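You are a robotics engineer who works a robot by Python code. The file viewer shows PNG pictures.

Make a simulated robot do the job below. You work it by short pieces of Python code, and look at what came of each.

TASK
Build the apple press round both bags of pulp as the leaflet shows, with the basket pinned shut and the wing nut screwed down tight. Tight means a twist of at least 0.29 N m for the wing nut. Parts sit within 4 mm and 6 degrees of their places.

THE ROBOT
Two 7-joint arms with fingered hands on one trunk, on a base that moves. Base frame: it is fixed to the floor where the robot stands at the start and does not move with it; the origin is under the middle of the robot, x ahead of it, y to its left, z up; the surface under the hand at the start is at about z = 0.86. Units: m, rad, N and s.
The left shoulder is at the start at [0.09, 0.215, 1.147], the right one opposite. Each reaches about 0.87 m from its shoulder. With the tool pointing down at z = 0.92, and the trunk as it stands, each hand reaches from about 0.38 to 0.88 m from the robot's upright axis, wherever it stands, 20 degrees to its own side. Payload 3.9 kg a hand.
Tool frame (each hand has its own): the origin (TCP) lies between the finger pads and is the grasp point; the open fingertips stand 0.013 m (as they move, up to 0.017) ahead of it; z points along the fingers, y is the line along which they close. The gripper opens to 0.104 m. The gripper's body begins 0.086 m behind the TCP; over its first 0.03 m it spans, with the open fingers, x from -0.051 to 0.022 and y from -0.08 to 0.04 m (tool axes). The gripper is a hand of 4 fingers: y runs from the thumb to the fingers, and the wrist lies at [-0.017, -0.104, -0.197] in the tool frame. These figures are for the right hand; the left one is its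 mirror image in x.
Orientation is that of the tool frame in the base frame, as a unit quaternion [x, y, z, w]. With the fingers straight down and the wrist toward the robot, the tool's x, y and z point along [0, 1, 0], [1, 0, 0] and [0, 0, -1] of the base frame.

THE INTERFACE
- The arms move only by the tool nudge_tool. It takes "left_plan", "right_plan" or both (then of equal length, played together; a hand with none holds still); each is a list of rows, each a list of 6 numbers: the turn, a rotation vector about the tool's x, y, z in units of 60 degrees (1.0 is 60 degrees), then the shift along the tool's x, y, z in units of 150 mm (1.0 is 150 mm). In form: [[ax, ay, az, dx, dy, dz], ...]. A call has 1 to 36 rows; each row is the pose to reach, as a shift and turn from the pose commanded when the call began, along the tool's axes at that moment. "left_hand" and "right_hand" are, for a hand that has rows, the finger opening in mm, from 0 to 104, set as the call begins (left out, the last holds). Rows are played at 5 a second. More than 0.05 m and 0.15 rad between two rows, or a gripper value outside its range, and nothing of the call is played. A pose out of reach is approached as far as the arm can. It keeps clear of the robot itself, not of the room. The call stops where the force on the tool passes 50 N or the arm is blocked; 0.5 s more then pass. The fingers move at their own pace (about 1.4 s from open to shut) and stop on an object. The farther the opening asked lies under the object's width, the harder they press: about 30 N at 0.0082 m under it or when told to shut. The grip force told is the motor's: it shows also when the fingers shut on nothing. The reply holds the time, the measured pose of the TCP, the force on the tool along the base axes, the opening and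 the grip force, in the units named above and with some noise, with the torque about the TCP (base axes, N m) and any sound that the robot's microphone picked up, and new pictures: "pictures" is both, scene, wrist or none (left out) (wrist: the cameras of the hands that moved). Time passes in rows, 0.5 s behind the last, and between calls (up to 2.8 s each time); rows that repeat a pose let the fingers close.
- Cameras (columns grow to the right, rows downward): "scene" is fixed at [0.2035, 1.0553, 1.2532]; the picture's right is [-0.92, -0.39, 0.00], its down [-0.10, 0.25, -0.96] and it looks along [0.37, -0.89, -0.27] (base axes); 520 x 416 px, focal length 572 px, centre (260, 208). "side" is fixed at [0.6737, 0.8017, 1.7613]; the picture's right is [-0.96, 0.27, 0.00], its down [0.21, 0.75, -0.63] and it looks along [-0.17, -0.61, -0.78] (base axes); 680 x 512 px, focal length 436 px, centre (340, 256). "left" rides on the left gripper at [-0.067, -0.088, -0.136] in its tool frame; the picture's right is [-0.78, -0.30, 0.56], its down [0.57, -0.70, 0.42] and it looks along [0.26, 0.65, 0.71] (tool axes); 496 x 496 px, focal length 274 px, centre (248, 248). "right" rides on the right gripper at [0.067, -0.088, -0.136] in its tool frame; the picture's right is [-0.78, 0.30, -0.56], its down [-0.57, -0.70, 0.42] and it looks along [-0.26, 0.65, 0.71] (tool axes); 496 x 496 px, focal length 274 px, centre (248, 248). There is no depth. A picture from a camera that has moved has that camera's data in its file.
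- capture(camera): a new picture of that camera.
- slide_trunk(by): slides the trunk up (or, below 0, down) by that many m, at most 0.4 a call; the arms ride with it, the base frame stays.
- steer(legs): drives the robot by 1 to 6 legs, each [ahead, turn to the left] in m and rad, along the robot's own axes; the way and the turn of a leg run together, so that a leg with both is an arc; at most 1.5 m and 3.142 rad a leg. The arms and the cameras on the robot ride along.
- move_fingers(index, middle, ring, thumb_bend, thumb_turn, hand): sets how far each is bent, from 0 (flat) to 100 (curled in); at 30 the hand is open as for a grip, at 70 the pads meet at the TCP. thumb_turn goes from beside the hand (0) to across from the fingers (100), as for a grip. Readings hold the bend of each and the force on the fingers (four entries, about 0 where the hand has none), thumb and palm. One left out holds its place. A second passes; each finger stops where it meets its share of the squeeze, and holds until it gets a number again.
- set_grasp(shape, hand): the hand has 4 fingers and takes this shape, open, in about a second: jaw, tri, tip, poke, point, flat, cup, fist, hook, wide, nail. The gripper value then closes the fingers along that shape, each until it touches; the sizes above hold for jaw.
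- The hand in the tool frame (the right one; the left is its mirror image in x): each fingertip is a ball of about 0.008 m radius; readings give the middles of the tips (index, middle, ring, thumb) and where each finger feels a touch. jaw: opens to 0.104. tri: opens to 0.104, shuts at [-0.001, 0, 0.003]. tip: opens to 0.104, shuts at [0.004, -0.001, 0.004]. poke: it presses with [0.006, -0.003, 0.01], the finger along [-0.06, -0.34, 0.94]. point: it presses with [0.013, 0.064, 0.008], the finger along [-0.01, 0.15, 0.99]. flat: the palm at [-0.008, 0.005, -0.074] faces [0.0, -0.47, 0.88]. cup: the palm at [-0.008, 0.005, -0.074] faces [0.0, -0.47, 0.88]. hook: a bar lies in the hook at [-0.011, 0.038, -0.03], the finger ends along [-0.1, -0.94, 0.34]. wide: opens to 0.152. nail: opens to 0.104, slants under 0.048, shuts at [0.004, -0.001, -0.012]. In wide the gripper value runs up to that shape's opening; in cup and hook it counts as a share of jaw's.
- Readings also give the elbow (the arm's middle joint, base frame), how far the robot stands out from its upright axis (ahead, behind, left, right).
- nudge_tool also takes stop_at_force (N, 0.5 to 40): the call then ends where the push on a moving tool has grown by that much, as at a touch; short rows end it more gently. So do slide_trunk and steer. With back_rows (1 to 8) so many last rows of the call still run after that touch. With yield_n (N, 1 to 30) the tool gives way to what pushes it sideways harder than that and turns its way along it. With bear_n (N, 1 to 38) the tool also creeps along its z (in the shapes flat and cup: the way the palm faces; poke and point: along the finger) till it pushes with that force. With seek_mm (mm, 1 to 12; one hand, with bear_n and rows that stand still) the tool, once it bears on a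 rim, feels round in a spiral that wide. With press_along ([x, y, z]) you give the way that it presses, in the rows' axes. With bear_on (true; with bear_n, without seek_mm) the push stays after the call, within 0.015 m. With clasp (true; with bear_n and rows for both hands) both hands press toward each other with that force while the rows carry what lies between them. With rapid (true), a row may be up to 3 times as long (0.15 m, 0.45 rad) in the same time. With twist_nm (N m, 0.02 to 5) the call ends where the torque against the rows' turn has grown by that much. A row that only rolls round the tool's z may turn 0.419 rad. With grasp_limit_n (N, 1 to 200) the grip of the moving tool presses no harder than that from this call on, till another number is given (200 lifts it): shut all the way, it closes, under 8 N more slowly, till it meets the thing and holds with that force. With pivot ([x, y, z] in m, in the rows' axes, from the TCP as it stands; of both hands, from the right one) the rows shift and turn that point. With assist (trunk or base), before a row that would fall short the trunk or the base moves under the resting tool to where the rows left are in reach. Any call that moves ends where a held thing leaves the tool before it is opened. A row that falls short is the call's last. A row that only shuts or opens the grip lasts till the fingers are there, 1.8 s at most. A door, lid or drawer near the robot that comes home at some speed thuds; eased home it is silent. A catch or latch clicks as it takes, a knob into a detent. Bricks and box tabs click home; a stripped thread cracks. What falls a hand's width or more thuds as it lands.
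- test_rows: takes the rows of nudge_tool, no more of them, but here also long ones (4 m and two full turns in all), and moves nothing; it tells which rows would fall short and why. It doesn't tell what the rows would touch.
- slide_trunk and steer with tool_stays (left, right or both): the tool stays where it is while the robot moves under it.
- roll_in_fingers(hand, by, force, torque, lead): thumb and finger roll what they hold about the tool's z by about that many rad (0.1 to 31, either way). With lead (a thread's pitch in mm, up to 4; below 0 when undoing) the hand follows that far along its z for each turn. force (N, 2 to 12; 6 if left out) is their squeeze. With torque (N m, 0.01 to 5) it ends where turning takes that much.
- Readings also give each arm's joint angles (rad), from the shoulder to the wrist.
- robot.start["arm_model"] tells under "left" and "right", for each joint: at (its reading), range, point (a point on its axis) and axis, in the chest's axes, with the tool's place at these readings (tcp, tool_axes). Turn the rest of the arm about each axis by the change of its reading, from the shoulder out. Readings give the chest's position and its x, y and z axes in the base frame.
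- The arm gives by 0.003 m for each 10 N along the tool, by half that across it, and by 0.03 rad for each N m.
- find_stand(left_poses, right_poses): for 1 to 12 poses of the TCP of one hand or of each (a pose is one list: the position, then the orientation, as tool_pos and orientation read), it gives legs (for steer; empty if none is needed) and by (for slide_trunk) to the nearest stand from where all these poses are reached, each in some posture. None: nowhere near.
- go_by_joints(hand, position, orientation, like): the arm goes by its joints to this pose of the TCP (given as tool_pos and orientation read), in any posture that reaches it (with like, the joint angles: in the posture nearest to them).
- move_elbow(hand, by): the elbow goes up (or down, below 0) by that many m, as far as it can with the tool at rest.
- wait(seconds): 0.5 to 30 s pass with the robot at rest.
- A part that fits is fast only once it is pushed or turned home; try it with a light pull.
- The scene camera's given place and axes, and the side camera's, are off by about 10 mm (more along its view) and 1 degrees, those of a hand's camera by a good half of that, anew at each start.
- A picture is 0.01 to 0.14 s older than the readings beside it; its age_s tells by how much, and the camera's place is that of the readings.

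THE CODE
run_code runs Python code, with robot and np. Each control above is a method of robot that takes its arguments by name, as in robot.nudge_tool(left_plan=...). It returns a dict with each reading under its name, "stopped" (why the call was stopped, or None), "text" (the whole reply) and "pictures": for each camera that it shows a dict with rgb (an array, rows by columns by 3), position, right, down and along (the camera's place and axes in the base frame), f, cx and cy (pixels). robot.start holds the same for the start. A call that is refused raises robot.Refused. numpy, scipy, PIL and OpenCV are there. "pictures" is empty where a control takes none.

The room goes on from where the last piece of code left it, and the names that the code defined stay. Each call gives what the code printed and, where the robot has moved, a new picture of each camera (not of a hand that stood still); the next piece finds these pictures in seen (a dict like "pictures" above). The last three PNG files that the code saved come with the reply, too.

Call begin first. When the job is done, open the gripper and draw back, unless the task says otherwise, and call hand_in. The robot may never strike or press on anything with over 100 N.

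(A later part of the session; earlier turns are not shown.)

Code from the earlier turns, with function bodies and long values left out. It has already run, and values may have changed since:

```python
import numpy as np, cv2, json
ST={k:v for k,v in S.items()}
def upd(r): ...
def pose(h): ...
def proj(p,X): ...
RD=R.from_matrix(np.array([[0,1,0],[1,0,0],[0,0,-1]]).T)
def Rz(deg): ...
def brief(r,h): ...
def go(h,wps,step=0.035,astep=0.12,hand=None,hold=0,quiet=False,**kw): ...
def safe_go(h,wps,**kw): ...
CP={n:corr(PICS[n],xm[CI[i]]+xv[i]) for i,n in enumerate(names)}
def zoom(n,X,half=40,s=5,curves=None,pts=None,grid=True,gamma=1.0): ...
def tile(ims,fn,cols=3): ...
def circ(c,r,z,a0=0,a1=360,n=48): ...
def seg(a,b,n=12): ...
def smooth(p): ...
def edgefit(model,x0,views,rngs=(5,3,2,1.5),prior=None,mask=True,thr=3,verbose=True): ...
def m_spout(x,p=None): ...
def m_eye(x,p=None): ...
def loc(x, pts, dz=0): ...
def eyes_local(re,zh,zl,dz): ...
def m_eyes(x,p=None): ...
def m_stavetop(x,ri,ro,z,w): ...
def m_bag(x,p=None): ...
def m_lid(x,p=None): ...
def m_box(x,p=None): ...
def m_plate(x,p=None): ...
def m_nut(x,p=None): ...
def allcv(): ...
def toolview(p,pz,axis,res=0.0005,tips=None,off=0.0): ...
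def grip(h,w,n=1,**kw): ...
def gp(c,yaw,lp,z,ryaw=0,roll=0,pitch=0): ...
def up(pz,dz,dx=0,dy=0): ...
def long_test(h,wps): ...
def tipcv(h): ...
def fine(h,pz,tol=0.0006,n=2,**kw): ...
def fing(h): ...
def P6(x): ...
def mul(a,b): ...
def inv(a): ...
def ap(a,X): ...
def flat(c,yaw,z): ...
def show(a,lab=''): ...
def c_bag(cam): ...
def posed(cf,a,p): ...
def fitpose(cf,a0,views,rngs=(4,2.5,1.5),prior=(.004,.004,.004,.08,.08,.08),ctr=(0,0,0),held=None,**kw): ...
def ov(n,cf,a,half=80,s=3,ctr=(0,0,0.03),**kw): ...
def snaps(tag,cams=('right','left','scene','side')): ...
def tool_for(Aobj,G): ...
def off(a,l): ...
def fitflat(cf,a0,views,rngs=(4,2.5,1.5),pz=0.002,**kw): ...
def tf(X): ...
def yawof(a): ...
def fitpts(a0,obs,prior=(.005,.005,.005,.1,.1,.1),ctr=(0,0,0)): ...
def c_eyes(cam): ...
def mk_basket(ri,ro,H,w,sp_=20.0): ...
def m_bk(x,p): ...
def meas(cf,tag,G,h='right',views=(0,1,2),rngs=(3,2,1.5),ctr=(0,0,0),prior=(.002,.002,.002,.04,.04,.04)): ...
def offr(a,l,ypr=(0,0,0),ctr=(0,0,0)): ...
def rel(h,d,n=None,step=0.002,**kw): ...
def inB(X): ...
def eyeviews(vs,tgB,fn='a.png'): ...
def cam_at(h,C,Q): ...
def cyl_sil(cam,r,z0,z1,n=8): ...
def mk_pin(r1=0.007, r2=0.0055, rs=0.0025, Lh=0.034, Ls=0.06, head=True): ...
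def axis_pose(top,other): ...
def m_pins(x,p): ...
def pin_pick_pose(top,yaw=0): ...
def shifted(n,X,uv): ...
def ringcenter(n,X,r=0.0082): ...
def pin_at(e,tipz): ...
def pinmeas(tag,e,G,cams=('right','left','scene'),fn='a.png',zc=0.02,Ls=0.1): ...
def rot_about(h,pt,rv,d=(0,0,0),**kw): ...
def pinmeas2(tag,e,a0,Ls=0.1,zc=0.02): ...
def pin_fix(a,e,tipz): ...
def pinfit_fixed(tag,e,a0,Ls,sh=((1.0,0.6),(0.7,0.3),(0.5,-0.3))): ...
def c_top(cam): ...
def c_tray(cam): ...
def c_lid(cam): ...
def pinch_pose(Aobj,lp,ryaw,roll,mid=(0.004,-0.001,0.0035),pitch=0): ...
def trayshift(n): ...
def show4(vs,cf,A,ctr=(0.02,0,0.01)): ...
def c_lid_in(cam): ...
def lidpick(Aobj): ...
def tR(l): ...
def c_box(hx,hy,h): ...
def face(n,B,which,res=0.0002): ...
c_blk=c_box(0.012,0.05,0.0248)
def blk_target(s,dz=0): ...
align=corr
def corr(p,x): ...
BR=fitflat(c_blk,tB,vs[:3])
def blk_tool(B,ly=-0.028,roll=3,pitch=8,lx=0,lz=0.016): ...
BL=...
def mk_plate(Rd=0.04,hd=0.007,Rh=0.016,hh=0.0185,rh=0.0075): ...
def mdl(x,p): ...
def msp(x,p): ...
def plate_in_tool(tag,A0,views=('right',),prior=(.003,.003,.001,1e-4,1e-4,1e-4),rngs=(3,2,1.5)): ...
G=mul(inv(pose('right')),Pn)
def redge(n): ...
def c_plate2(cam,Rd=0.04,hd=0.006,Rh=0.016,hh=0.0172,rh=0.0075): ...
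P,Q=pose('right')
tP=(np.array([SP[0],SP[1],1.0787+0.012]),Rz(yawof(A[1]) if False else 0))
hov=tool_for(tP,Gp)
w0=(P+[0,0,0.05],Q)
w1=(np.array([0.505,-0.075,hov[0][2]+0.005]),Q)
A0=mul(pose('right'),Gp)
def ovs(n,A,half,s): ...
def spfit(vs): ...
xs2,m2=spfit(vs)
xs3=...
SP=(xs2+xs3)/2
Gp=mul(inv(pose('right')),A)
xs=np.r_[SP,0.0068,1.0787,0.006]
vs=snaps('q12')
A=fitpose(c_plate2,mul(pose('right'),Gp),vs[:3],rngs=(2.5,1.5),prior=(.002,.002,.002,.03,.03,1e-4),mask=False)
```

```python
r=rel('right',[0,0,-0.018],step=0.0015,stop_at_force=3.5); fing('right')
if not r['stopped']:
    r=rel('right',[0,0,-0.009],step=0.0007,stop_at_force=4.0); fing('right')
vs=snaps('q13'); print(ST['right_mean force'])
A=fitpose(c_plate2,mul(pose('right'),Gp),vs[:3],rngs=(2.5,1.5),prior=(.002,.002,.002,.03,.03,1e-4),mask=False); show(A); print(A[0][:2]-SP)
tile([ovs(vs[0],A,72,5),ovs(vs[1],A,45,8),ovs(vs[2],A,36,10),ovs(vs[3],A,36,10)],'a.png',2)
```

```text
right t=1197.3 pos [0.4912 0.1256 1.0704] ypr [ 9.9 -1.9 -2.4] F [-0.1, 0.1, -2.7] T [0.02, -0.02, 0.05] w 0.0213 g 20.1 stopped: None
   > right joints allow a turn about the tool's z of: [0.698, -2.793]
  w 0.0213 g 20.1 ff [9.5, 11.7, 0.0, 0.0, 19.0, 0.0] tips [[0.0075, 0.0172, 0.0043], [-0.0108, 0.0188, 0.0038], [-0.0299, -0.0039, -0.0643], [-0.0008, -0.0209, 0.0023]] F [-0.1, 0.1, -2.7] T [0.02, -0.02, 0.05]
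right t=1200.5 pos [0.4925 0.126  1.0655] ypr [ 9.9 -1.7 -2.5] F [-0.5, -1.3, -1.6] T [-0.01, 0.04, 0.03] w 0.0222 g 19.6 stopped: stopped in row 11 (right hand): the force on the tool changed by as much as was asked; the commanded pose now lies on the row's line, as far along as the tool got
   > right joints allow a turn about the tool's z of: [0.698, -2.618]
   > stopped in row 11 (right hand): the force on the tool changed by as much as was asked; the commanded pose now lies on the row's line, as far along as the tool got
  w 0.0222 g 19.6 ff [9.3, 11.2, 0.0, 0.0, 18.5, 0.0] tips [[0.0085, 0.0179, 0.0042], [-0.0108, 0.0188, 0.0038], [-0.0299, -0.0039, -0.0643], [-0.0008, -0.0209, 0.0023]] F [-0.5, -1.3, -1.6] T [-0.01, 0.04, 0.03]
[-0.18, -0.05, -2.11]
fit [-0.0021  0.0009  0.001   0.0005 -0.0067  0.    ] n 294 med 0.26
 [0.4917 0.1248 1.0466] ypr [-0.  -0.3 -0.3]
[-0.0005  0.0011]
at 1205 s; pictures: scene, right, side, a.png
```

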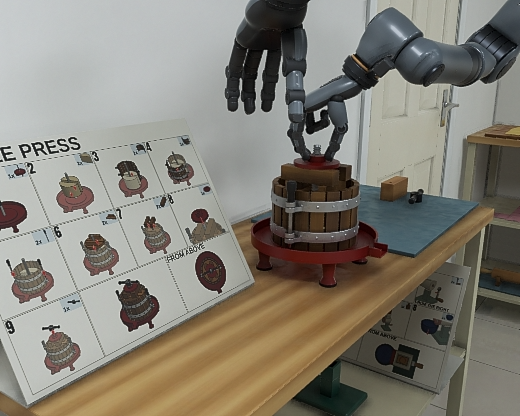

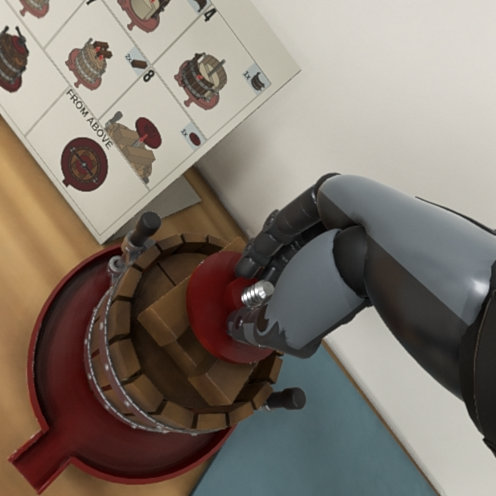

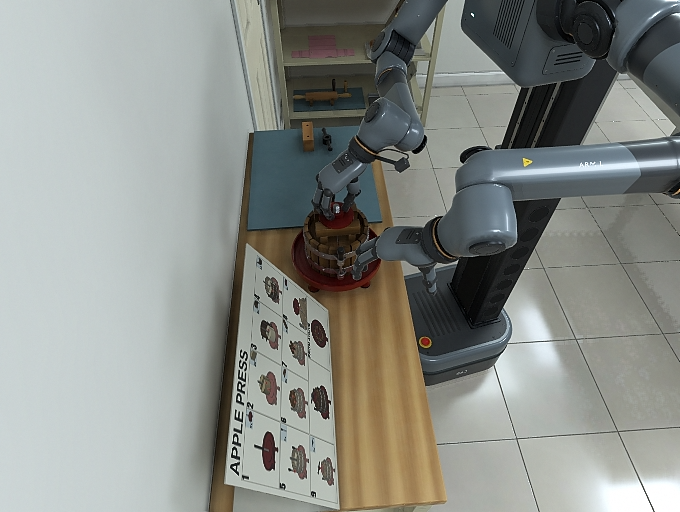

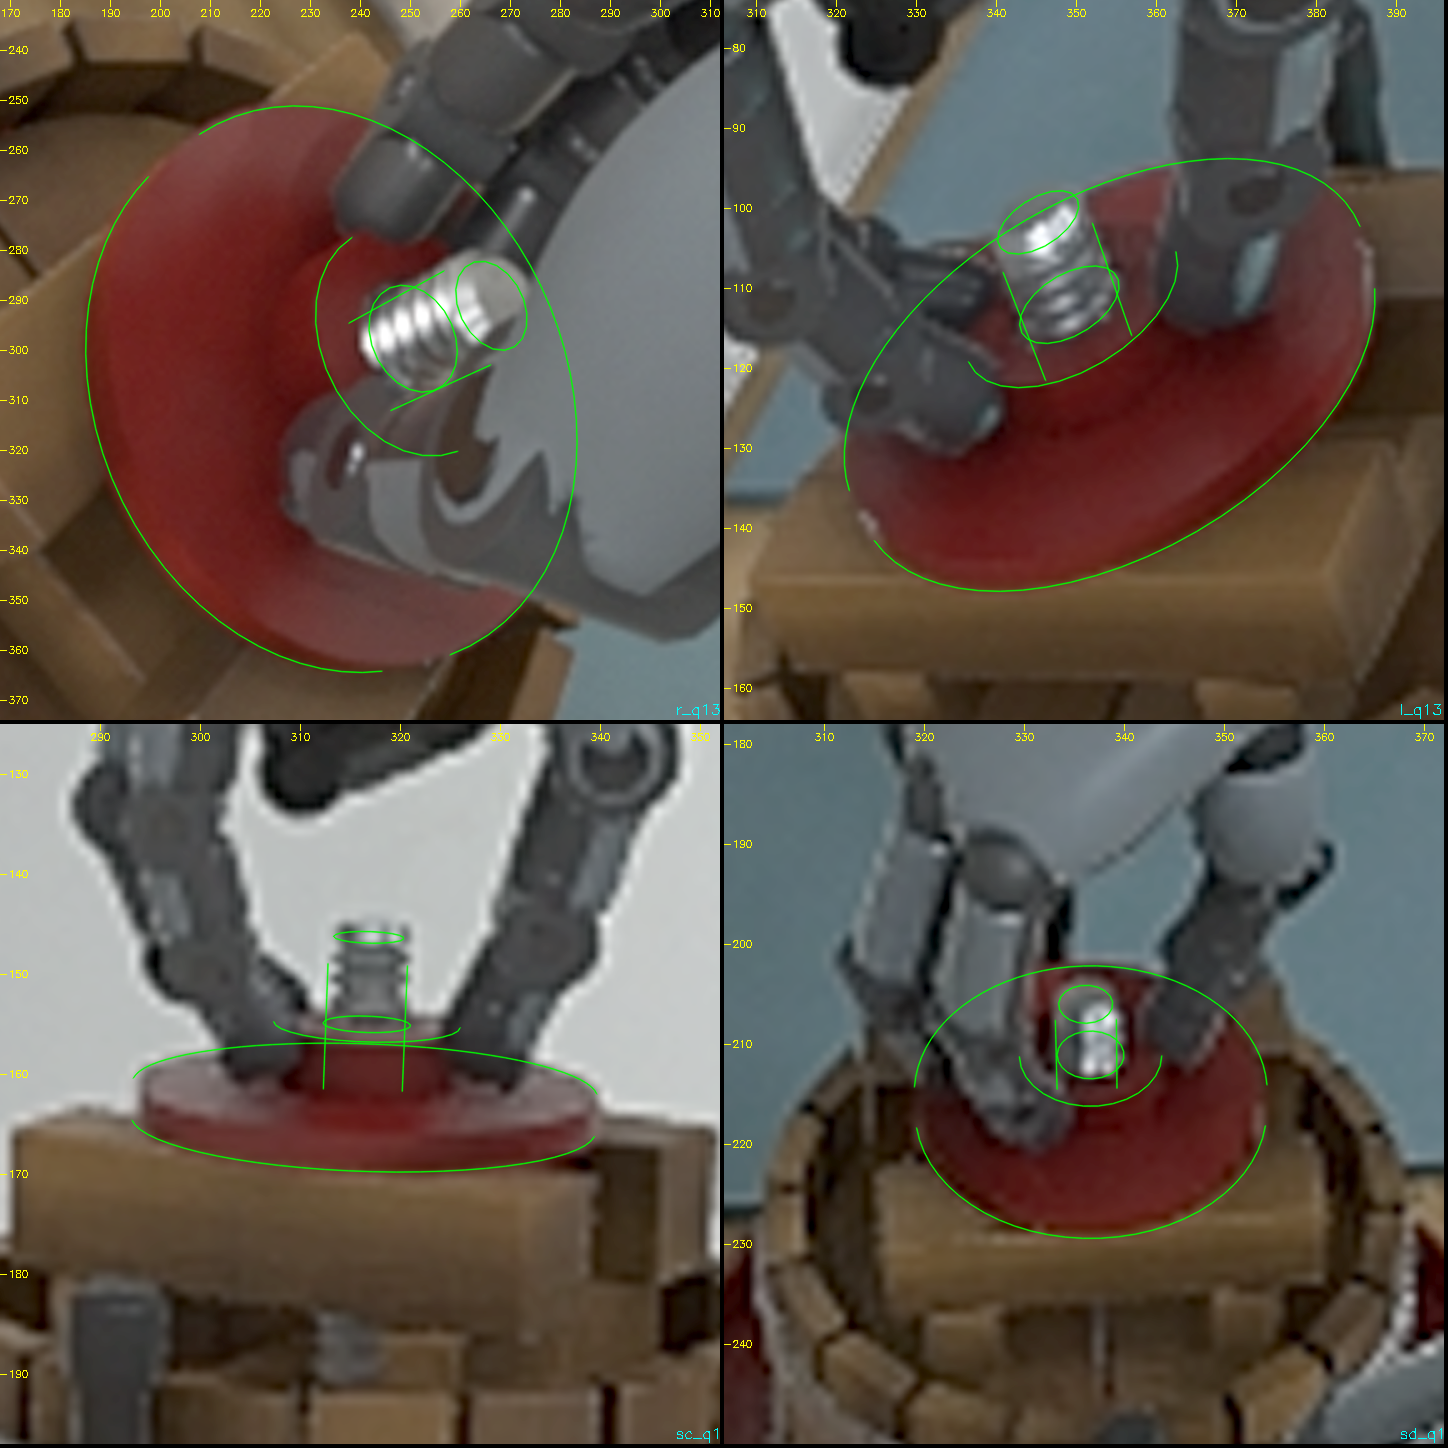

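```python
r=upd(robot.nudge_tool(right_plan=[[0]*6]*5,bear_n=2)); brief(r,'right')
grip('right',42,n=5); fing('right')
P,Q=pose('right')
go('right',[(P+[0,0,0.035],Q)],step=0.005,stop_at_force=4,quiet=True)
go('right',[(P+[0.0,-0.04,0.04],Q)],step=0.01,quiet=True)
vs=snaps('q14')
PLf=fitpose(c_plate2,flat(SP,0,1.0455),vs[:3],rngs=(2.5,1.5),prior=(.002,.002,.002,.03,.03,1e-4)); show(PLf); print(PLf[0][:2]-SP)
for nm,Bx,s in(('BL',BL,1),('BR',BR,-1)):
    b=fitflat(c_blk,Bx,vs[:3],rngs=(2,1.5),verbose=False); print(nm,end=''); show(mul(inv(blk_target(s,0.001)),b))
tile([ovs(vs[0],PLf,72,5),ovs(vs[1],PLf,45,8),ovs(vs[2],PLf,36,10),ovs(vs[3],PLf,36,10)],'a.png',2)
```

```text
right t=1207.7 pos [0.4927 0.1259 1.0653] ypr [ 9.9 -1.8 -2.5] F [0.3, 0.7, -0.4] T [0.0, 0.07, 0.03] w 0.0225 g 19.8 stopped: None
  w 0.0438 g 0.0 ff [0.1, 0.1, 0.0, 0.0, 2.6, 0.0] tips [[0.0093, 0.0277, 0.0037], [-0.0114, 0.0286, 0.0035], [-0.0302, -0.007, -0.0542], [0.0, -0.0318, 0.0039]] F [-0.3, -0.5, 2.3] T [0.02, 0.08, -0.02]
fit [-0.     -0.0012  0.0001 -0.0073 -0.0074  0.    ] n 326 med 0.23
 [0.4923 0.1225 1.0456] ypr [ 0.  -0.4 -0.4]
[-0.     -0.0012]
BL [0.     0.0003 0.0002] ypr [0. 0. 0.]
BR [-0.0011  0.0005  0.0003] ypr [-0.1  0.   0. ]
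at 1219 s; pictures: scene, right, side, a.png
```

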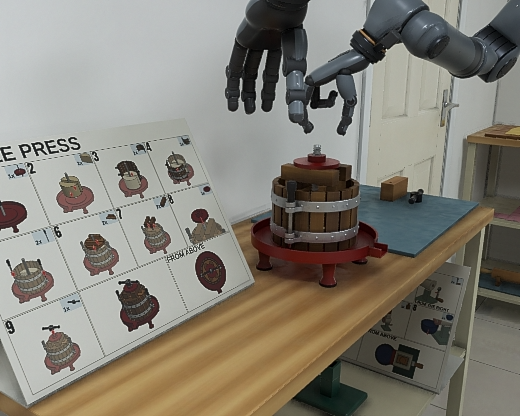

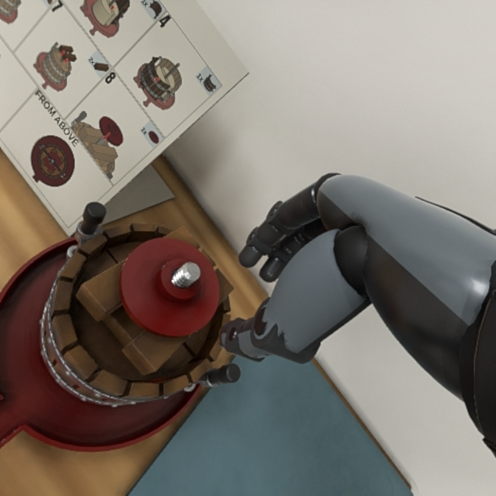

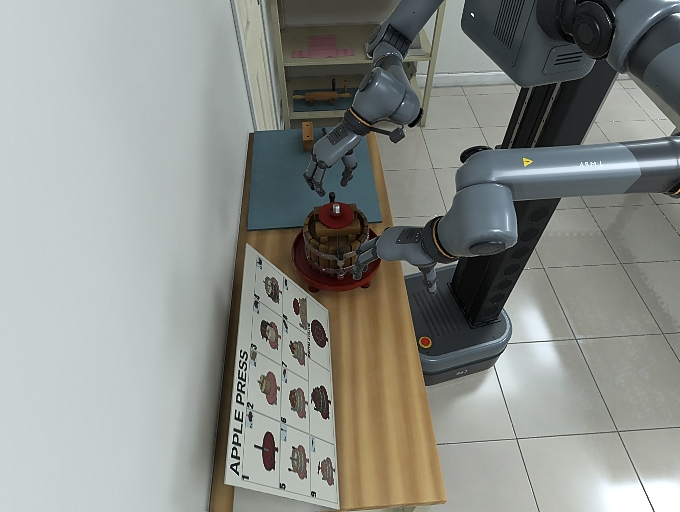

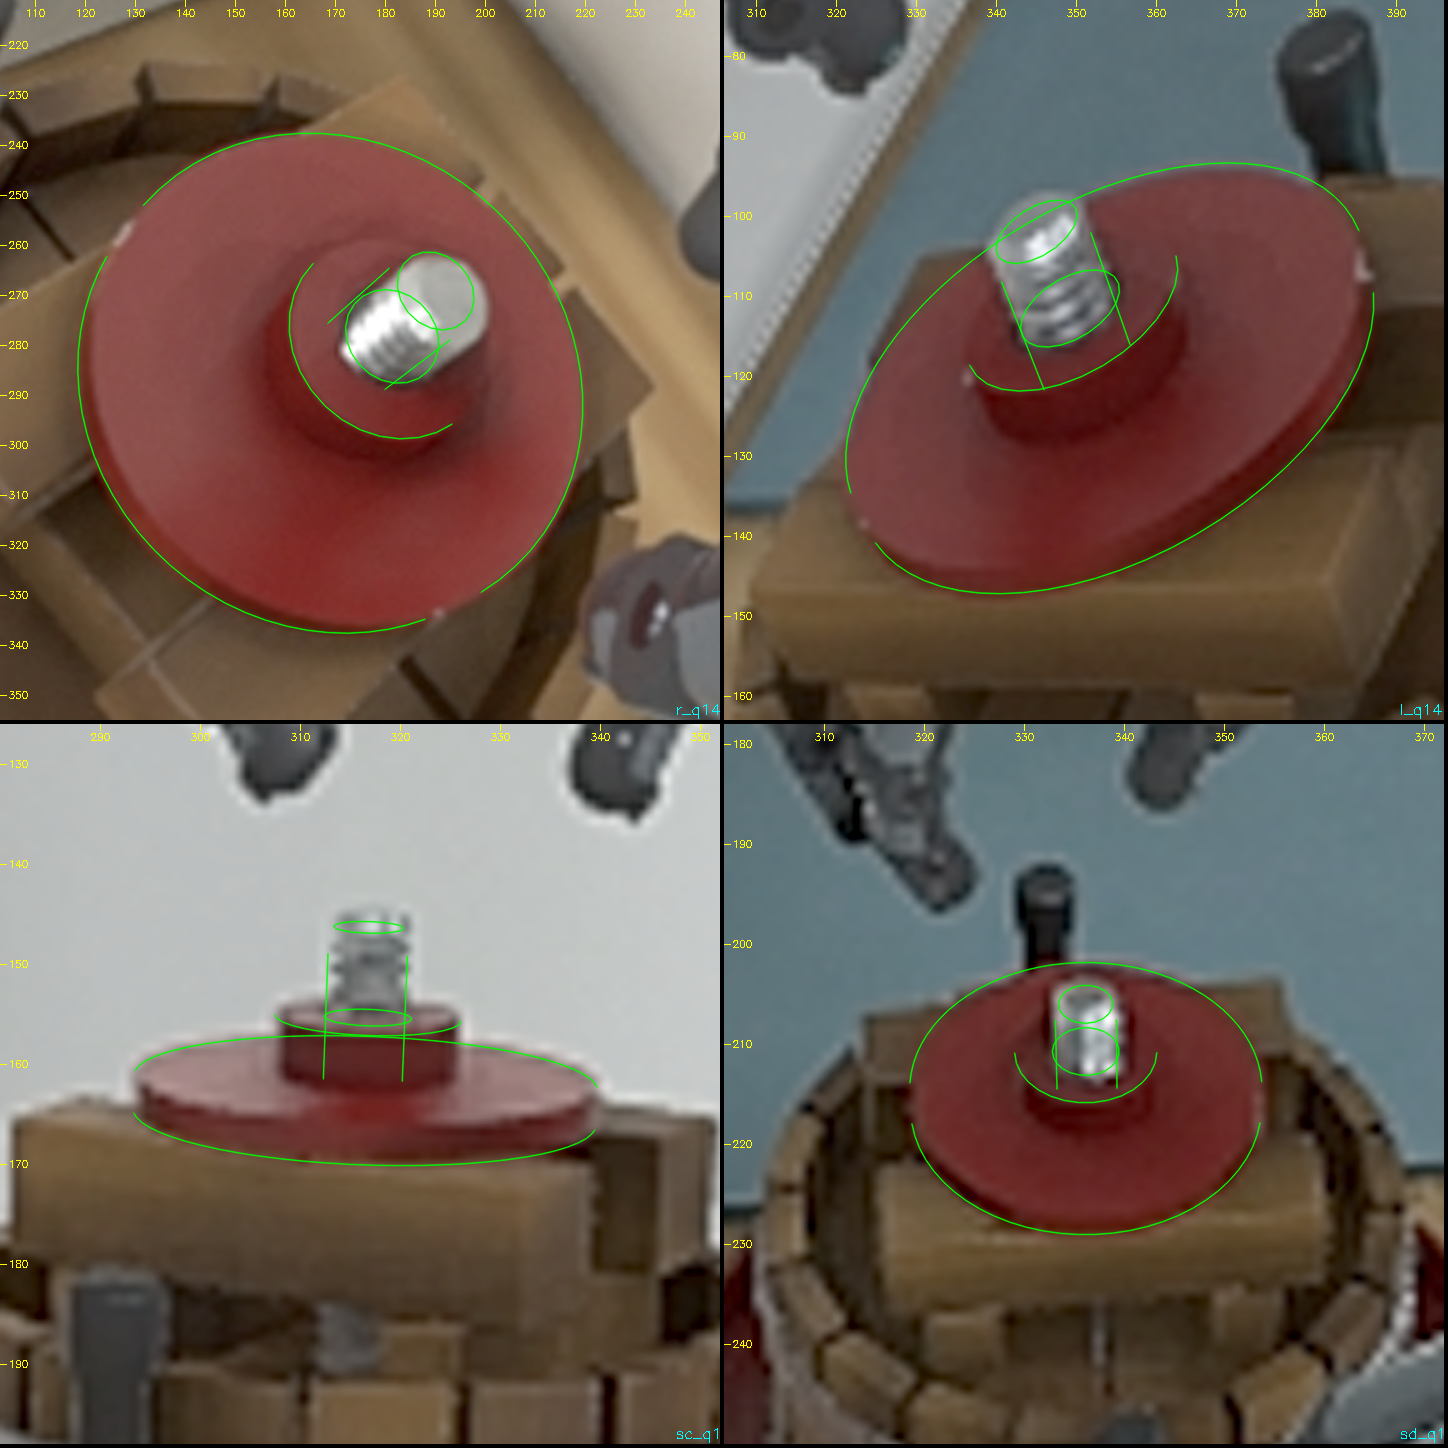

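```python
def unwrap(n,z0,z1,r=0.0066,res=0.0001):
    p=CP[n]; cam=np.array(p['position']); a0=np.arctan2(cam[1]-SP[1],cam[0]-SP[0])
    zz=np.arange(z1,z0,-res); aa=np.linspace(-1.2,1.2,160)
    A_,Z=np.meshgrid(a0+aa,zz)
    X=np.stack([SP[0]+r*np.cos(A_),SP[1]+r*np.sin(A_),Z],-1)
    uv=proj(p,X.reshape(-1,3)).reshape(Z.shape+(2,)).astype(np.float32)
    im=cv2.remap(p['rgb'],uv[...,0]-.5,uv[...,1]-.5,cv2.INTER_CUBIC)
    g=im.astype(float).mean(2)[:,40:120]; g-=cv2.GaussianBlur(g,(0,0),25)
    pit=np.arange(1.5,5,0.02)*1e-3; pw=[np.abs((g*np.exp(2j*np.pi*zz/q)[:,None]).sum(0)).mean() for q in pit]
    q=pit[np.argmax(pw)]; ph=np.unwrap(np.angle((g*np.exp(2j*np.pi*zz/q)[:,None]).sum(0))); sl=np.polyfit(aa[40:120],ph,1)[0]
    print(n,'pitch',round(q*1000,2),'starts',round(sl,2))
    return np.ascontiguousarray(im)
tile([unwrap(n,1.025,1.077) for n in ['r_m1','r_d5','r_k4','r_k5','r_b7','l_m2','l_n10','sc_m2']],'a.png',8)
```

```text
r_m1 pitch 3.92 starts -0.16
r_d5 pitch 3.94 starts -0.95
r_k4 pitch 3.98 starts 1.11
r_k5 pitch 3.96 starts 0.95
r_b7 pitch 3.88 starts -3.41
l_m2 pitch 3.98 starts 0.22
l_n10 pitch 3.98 starts 0.25
sc_m2 pitch 4.78 starts -0.8
at 1219 s; pictures: a.png
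```

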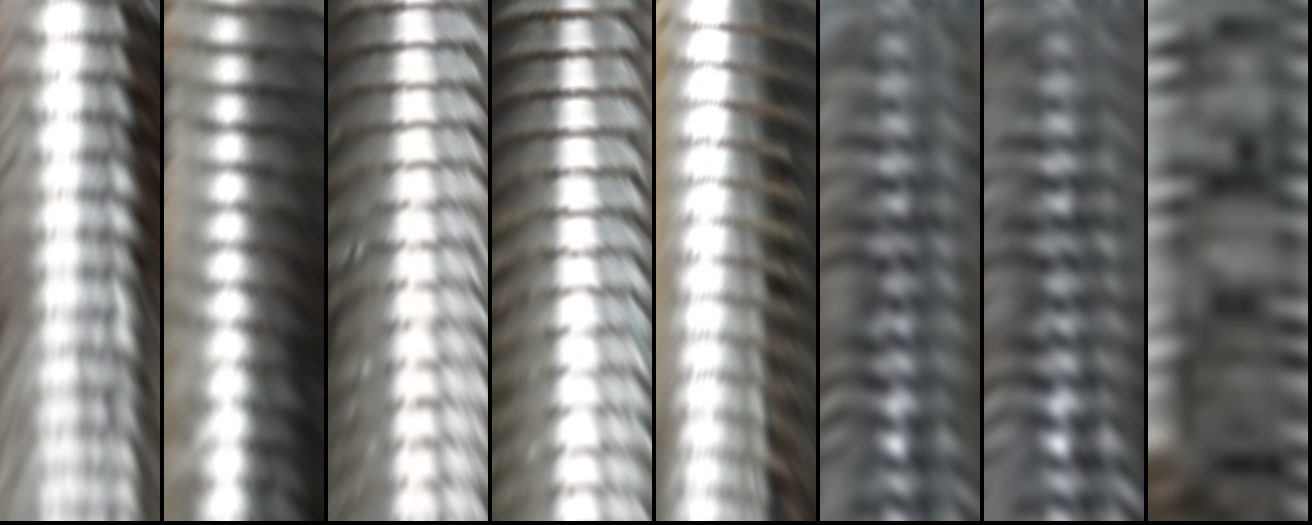

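```python
P,Q=pose('right')
w1=(np.array([0.44,-0.15,1.08]),Rz(5)*RD)
w2=(np.array([0.385,-0.40,0.96]),Rz(-3)*RD)
safe_go('right',[w1,w2],step=0.03)
vs=snaps('u1',('right','scene','side'))
def mk_nut(Rh=0.015,H=0.022,rh=0.007,ra=0.0053,za=0.0135,L=0.052,rb=0.007):
    def cf(cam):
        a=np.degrees(np.arctan2(cam[1],cam[0])); d=np.hypot(cam[0],cam[1]); b=np.degrees(np.arccos(min(Rh/d,0.999)))
        out=[circ((0,0),Rh,H,n=30),circ((0,0),rh,H,n=20),circ((0,0),Rh,0,a-b+10,a+b-10,14) if b>20 else None]
        v=np.array([cam[0],cam[2]-za]); n=np.array([v[1],-v[0]])/np.linalg.norm(v)
        for s in(-1,1):
            for t in(-1,1): out.append(seg([s*ra*n[0],t*0.022,za+s*ra*n[1]],[s*ra*n[0],t*(L-0.009),za+s*ra*n[1]],8))
        for t in(-1,1):
            c=np.array([0,t*L,za]); w=cam-c; w/=np.linalg.norm(w); e1=np.array([0,t,0.])-w*(w[1]*t); e1/=np.linalg.norm(e1); e2=np.cross(w,e1)
            an=np.radians(np.linspace(-110,110,14)); out.append(c+rb*(np.cos(an)[:,None]*e1+np.sin(an)[:,None]*e2))
        return out
    return cf
def mdl(x,p): return posed(mk_nut(*x[4:11]),flat(x[:2],x[2]*1000,x[3]),p)
views=['r_u1','r_n4','r_n1','r_n2','r_n3','sc_u1','sd_u1']
xn=edgefit(mdl,[0.3862,-0.3798,-0.0031,0.870,0.015,0.022,0.007,0.0053,0.0133,0.052,0.007],views,rngs=(3,2,1.5,1),prior=[.003,.003,.003,.001,.002,.002,.002,.002,.002,.003,.002])
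c_nut=mk_nut(*xn[4:11]); NU=flat(xn[:2],xn[2]*1000,xn[3])
STD=flat((0.4457,-0.3989),-11.1,0.8695); c_std=c_box(0.0172,0.0502,0.0441)
STD=fitflat(c_std,STD,['r_u1','r_n4','r_n5','sc_u1'],pz=0.0005,rngs=(3,2,1.5)); show(STD)
tile([ov(n,c_nut,NU,90,4,ctr=(0,0,0.01)) for n in ['r_u1','r_n4','r_n1']]+[ov('sc_u1',c_nut,NU,24,15,ctr=(0,0,0.01))],'a.png',2)
```

```text
right t=1225.5 pos [ 0.3853 -0.4017  0.9591] ypr [-2.9  0.2  0.3] F [0.1, 0.6, -0.8] T [-0.02, 0.02, -0.04] w 0.042 g 0.0 stopped: None
   > right joints allow a turn about the tool's z of: [3.665, -5.585]
fit [ 0.3862 -0.38   -0.0031  0.8699  0.0149  0.0212  0.0069  0.0053  0.0127  0.0515  0.0073] n 635 med 0.25
fit [-0.0006 -0.0002  0.0015 -0.     -0.      0.0009] n 286 med 0.24
 [ 0.445 -0.399  0.871] ypr [-11.1  -0.   -0. ]
at 1229 s; pictures: scene, right, side, a.png
```

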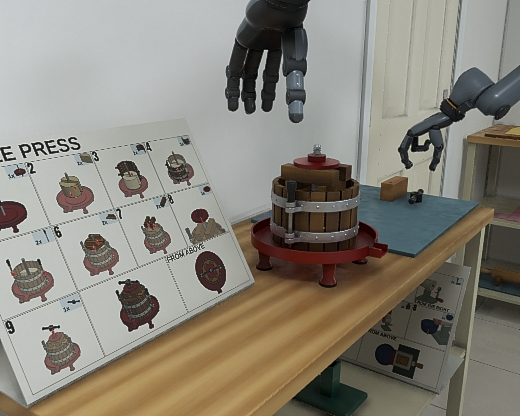

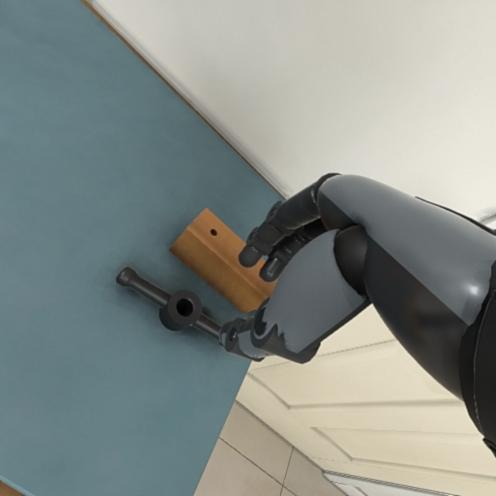

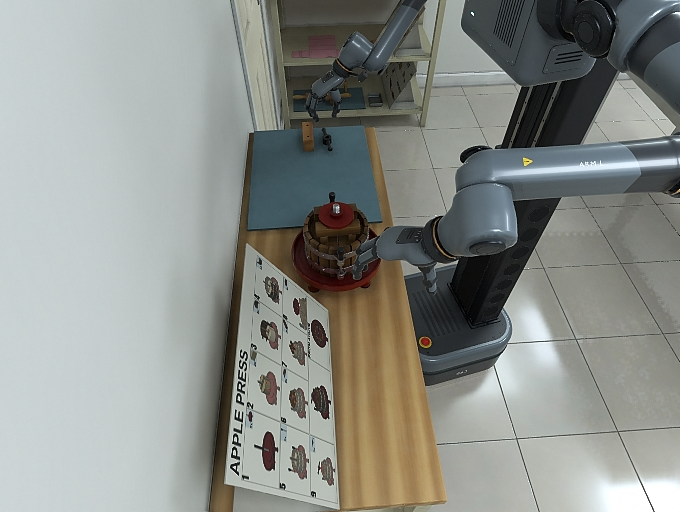

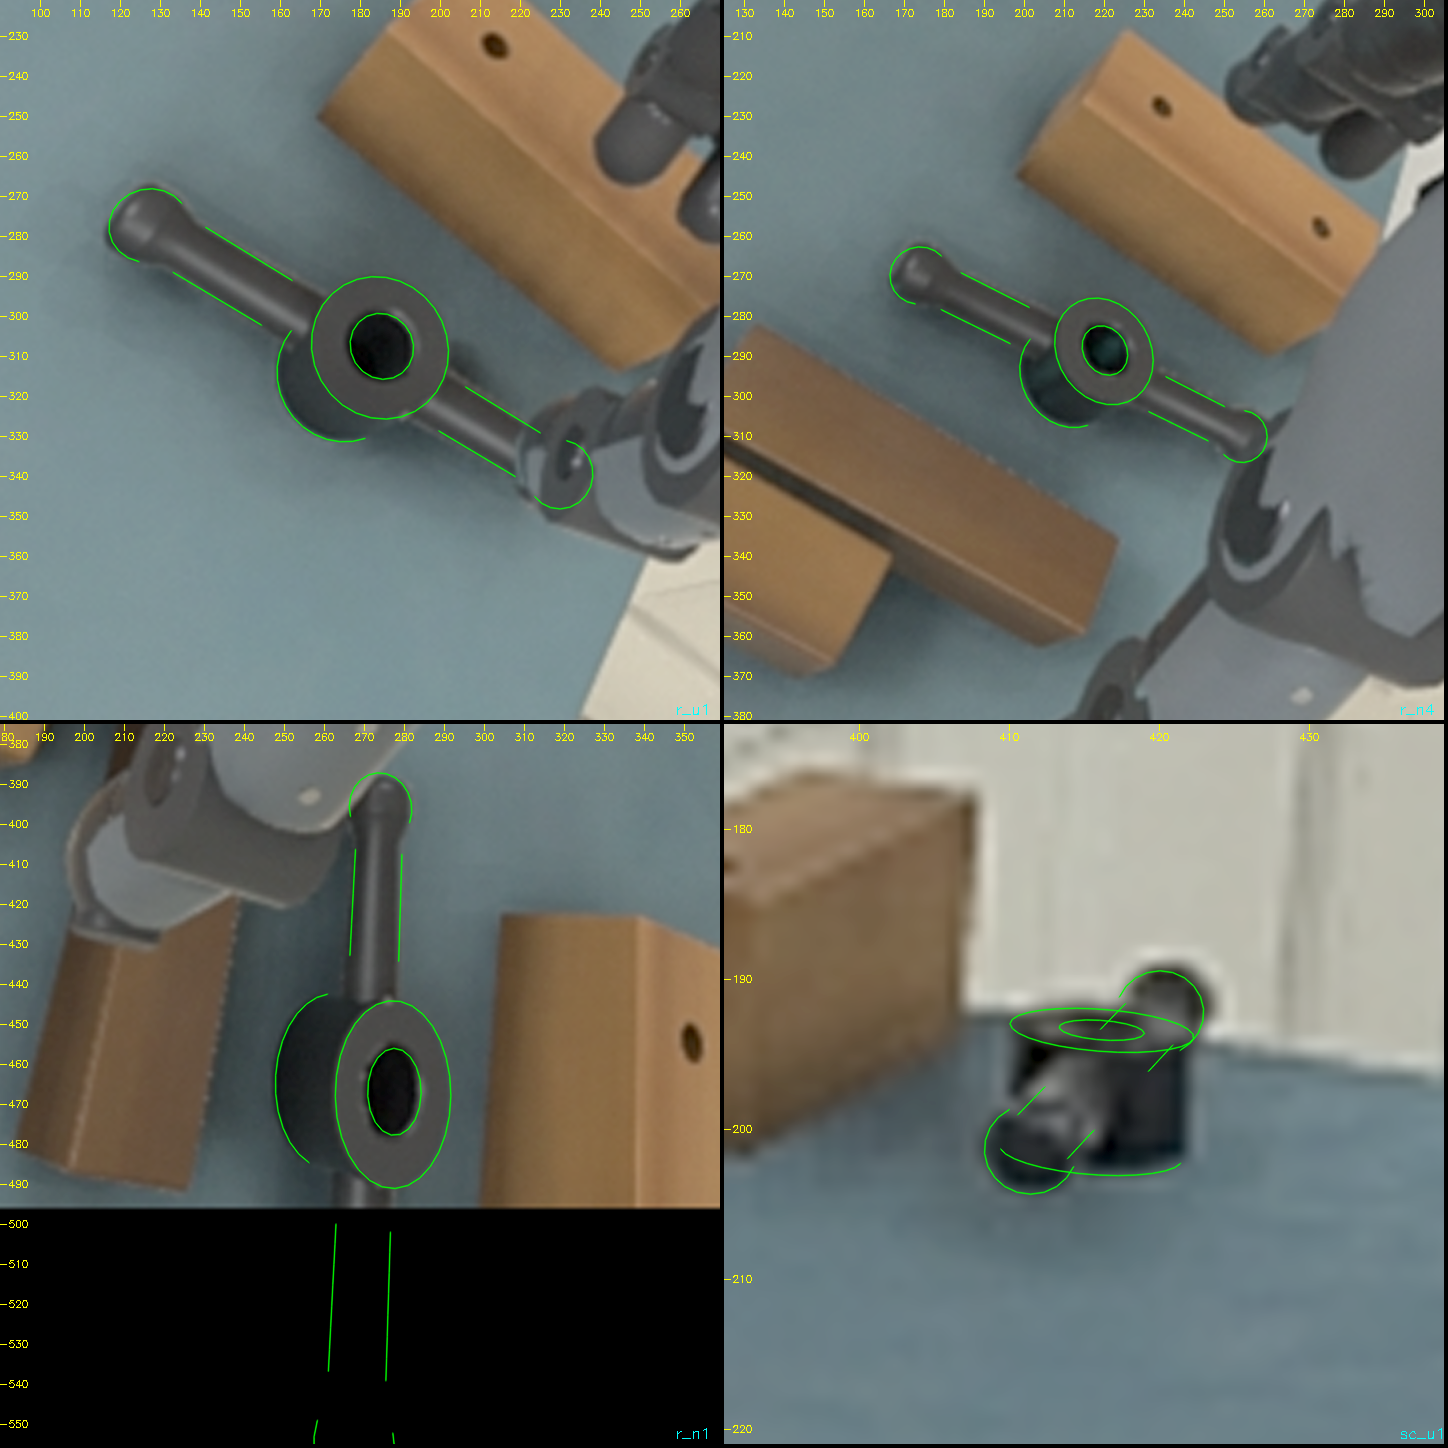

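```python
upd(robot.set_grasp(shape='tip',hand='right'))
g=pinch_pose(NU,(0,0.039,0.0142),3,-6,pitch=-14)
show(g)
safe_go('right',[up(g,0.06,dx=-0.01,dy=0.01)],hand=24,hold=3)
go('right',[up(g,0.015)],step=0.005,stop_at_force=3); fing('right')
vs=snaps('u2',('right','scene','side'))
Nn=fitflat(c_nut,NU,vs[:1],pz=0.0003,rngs=(3,2,1.5)); show(Nn)
print('tips in nut frame',np.round(ap(inv(Nn),ap(pose('right'),np.array(ST['right_fingertips'])))*1000,1))
tile([ov(vs[0],c_nut,Nn,90,4,ctr=(0,0.02,0.01)),ov(vs[1],c_nut,Nn,45,8,ctr=(0,0,0.03)),ov(vs[2],c_nut,Nn,36,10,ctr=(0,0,0.03))],'a.png',2)
```

```text
[ 0.3875 -0.3448  0.8879] ypr [ 76.4   2.5 165. ]
right t=1234.4 pos [ 0.3757 -0.3345  0.9486] ypr [-13.  -15.   -2.8] F [-0.1, -0.3, -0.3] T [0.01, 0.0, 0.01] w 0.0252 g 0.0 stopped: None
   > right joints allow a turn about the tool's z of: [1.222, -5.76]
right t=1237.2 pos [ 0.389  -0.3457  0.9034] ypr [-13.  -14.9  -2.6] F [0.8, -0.2, 0.1] T [0.01, -0.01, -0.01] w 0.0231 g 0.0 stopped: None
   > right joints allow a turn about the tool's z of: [1.222, -5.76]
  w 0.0231 g 0.0 ff [0.1, 0.0, 0.1, 0.0, 0.1, 0.0] tips [[0.0086, 0.0188, 0.0049], [-0.0108, -0.0025, -0.0458], [-0.0298, -0.0063, -0.0537], [-0.0003, -0.0206, 0.0033]] F [0.8, -0.2, 0.1] T [0.01, -0.01, -0.01]
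fit [-0.0003 -0.0009  0.      0.     -0.     -0.0244] n 27 med 0.28
 [ 0.3858 -0.3809  0.8699] ypr [-4.4 -0.   0. ]
tips in nut frame [[ 20.6  40.7  33.4]
 [-15.4  28.8  77.7]
 [-24.1  11.3  85.2]
 [-18.9  37.7  25.2]]
at 1241 s; pictures: scene, right, side, a.png
```

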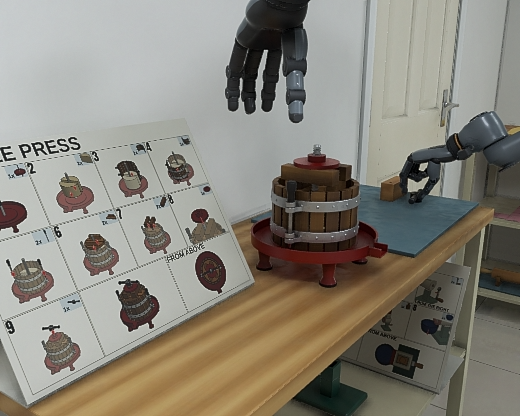

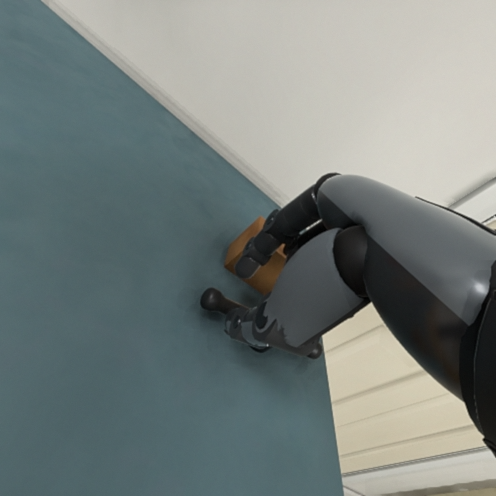

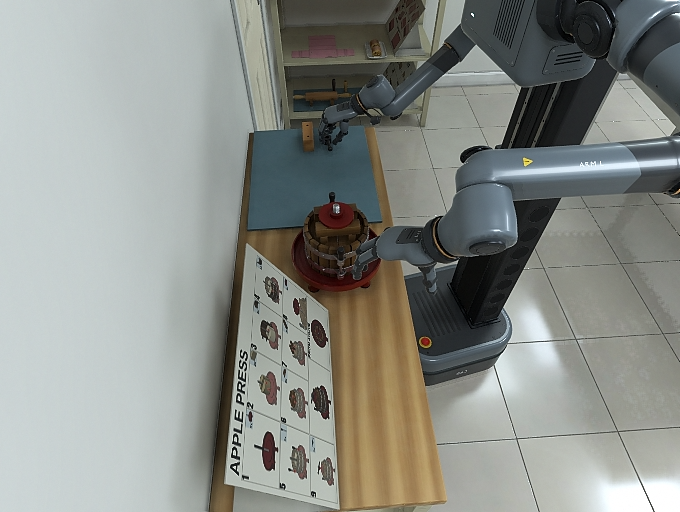

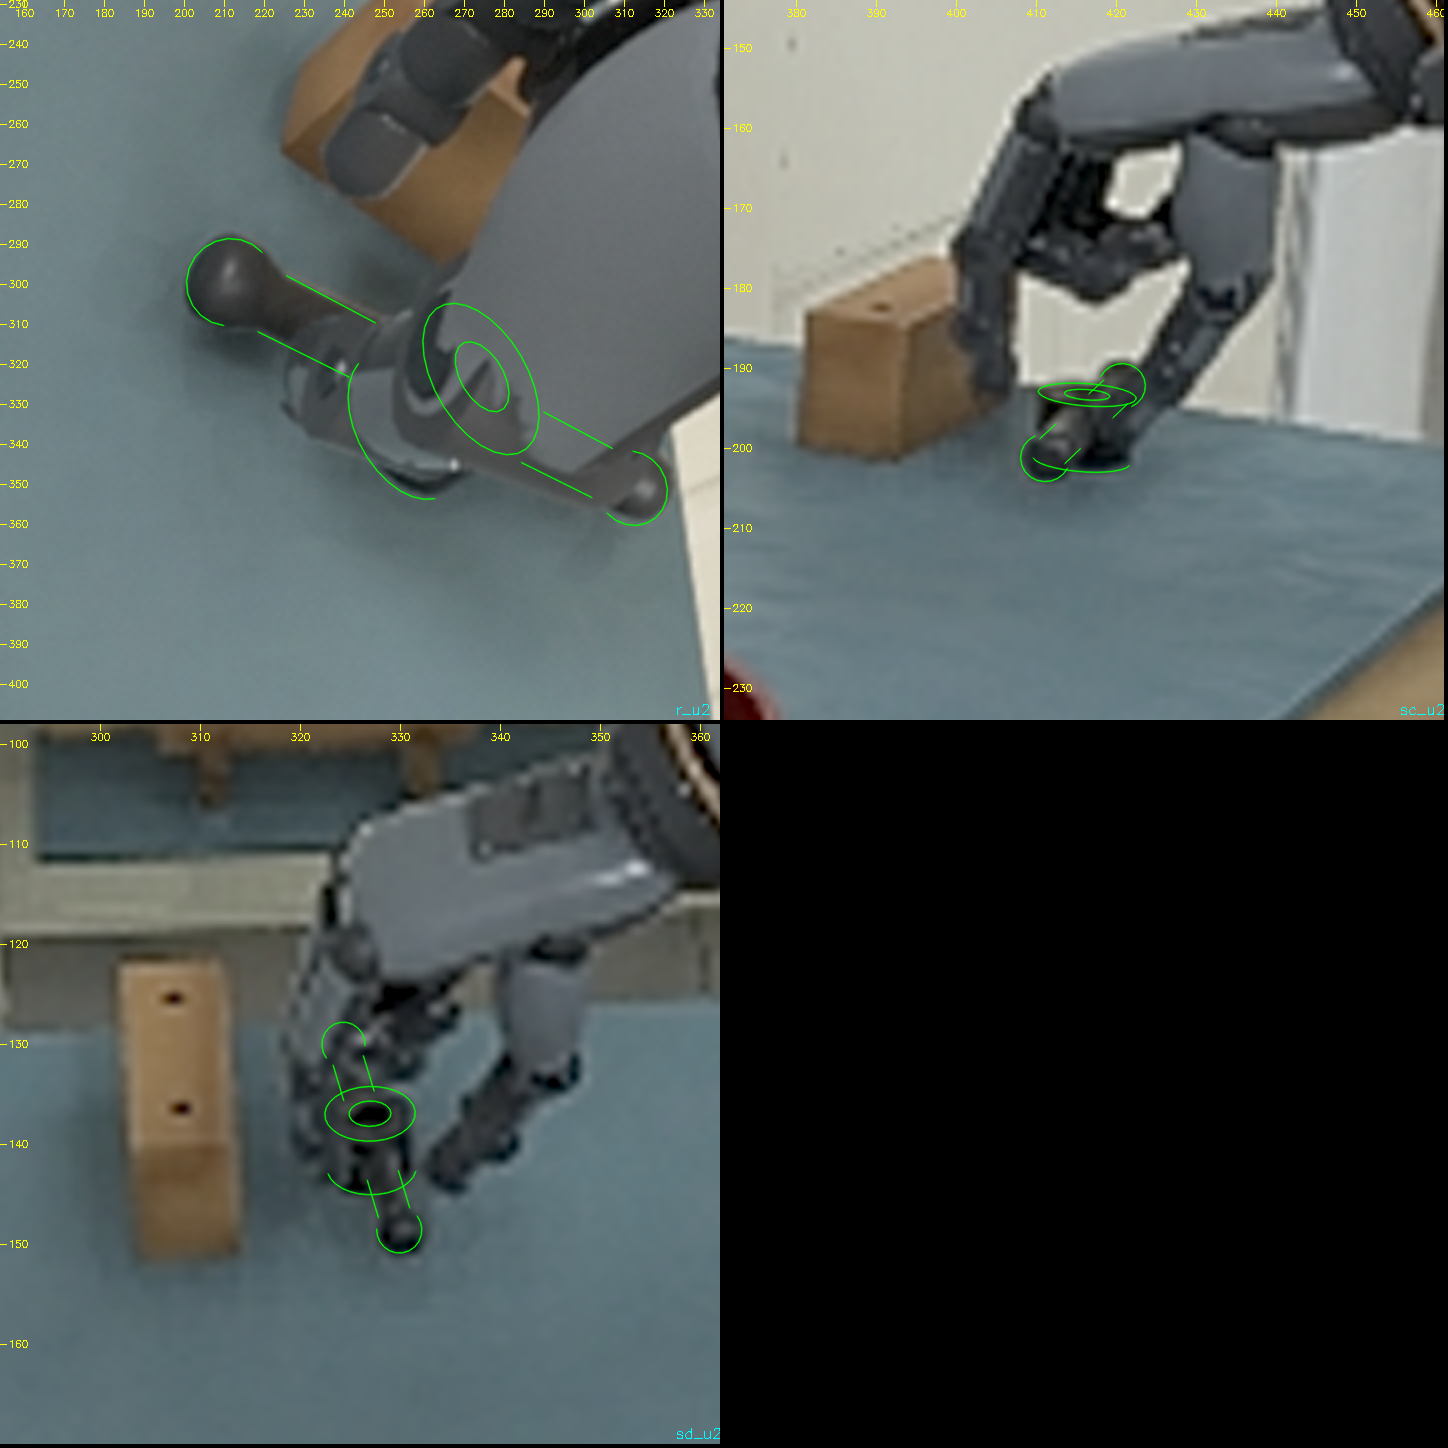

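```python
g=pinch_pose(NU,(-0.0005,0.038,0.0138),3,-6,pitch=-8)
go('right',[g],step=0.002,astep=0.03,stop_at_force=3); fing('right')
print('tips in nut frame',np.round(ap(inv(NU),ap(pose('right'),np.array(ST['right_fingertips'])))*1000,1)[[0,3]])
grip('right',0,n=7,grasp_limit_n=10); fing('right')
r=rel('right',[-0.018,0.09,0.0003],step=0.006,stop_at_force=6); fing('right')
grip('right',30,n=4)
rel('right',[0,0,0.05],step=0.01,quiet=True)
upd(robot.set_grasp(shape='tri',hand='right'))
go('right',[(np.array([0.368,-0.312,0.945]),Rz(-3)*RD)],hand=44,quiet=True)
vs=snaps('u3',('right','scene','side'))
NU0=NU
NU=fitflat(c_nut,flat((0.3682,-0.29),-3,0.8699),vs,pz=0.0003,rngs=(8,5,3,1.5)); show(NU)
tile([ov(vs[0],c_nut,NU,90,4,ctr=(0,0,0.01)),ov(vs[1],c_nut,NU,45,8,ctr=(0,0,0.03)),ov(vs[2],c_nut,NU,36,10,ctr=(0,0,0.03))],'a.png',2)
```

```text
right t=1244.9 pos [ 0.3875 -0.346   0.8882] ypr [-13.2  -9.2  -3.7] F [0.3, 0.1, 0.0] T [0.0, -0.01, -0.01] w 0.0232 g 0.0 stopped: None
   > right joints allow a turn about the tool's z of: [1.571, -5.76]
  w 0.0232 g 0.0 ff [0.0, 0.0, 0.0, 0.0, 0.1, 0.1] tips [[0.0086, 0.0188, 0.0049], [-0.0108, -0.0025, -0.0458], [-0.0298, -0.0063, -0.0537], [-0.0003, -0.0206, 0.0033]] F [0.3, 0.1, 0.0] T [0.0, -0.01, -0.01]
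tips in nut frame [[ 20.   38.7  16. ]
 [-20.1  37.   11.8]]
  w 0.0051 g 10.2 ff [8.6, 0.1, 0.0, 0.0, 9.4, 0.0] tips [[0.0072, 0.0072, 0.0037], [-0.0108, -0.0026, -0.056], [-0.03, -0.0065, -0.0625], [-0.0004, -0.0138, 0.0025]] F [-1.2, 0.3, 0.0] T [0.04, 0.02, -0.05]
right t=1252.3 pos [ 0.3695 -0.2548  0.8872] ypr [-13.1  -9.3  -3.8] F [-0.8, -0.3, -0.5] T [-0.02, 0.01, -0.02] w 0.0052 g 10.1 stopped: None
   > right joints allow a turn about the tool's z of: [1.047, -6.109]
  w 0.0052 g 10.1 ff [9.5, 0.0, 0.0, 0.0, 9.7, 0.1] tips [[0.0071, 0.0078, 0.0037], [-0.0115, -0.002, -0.0586], [-0.03, -0.0047, -0.0643], [-0.0004, -0.0133, 0.0035]] F [-0.8, -0.3, -0.5] T [-0.02, 0.01, -0.02]
fit [ 0.0048  0.0022  0.0009 -0.     -0.      0.1307] n 346 med 0.24
 [ 0.3731 -0.288   0.8708] ypr [ 4.5 -0.  -0. ]
at 1263 s; pictures: scene, right, side, a.png
```

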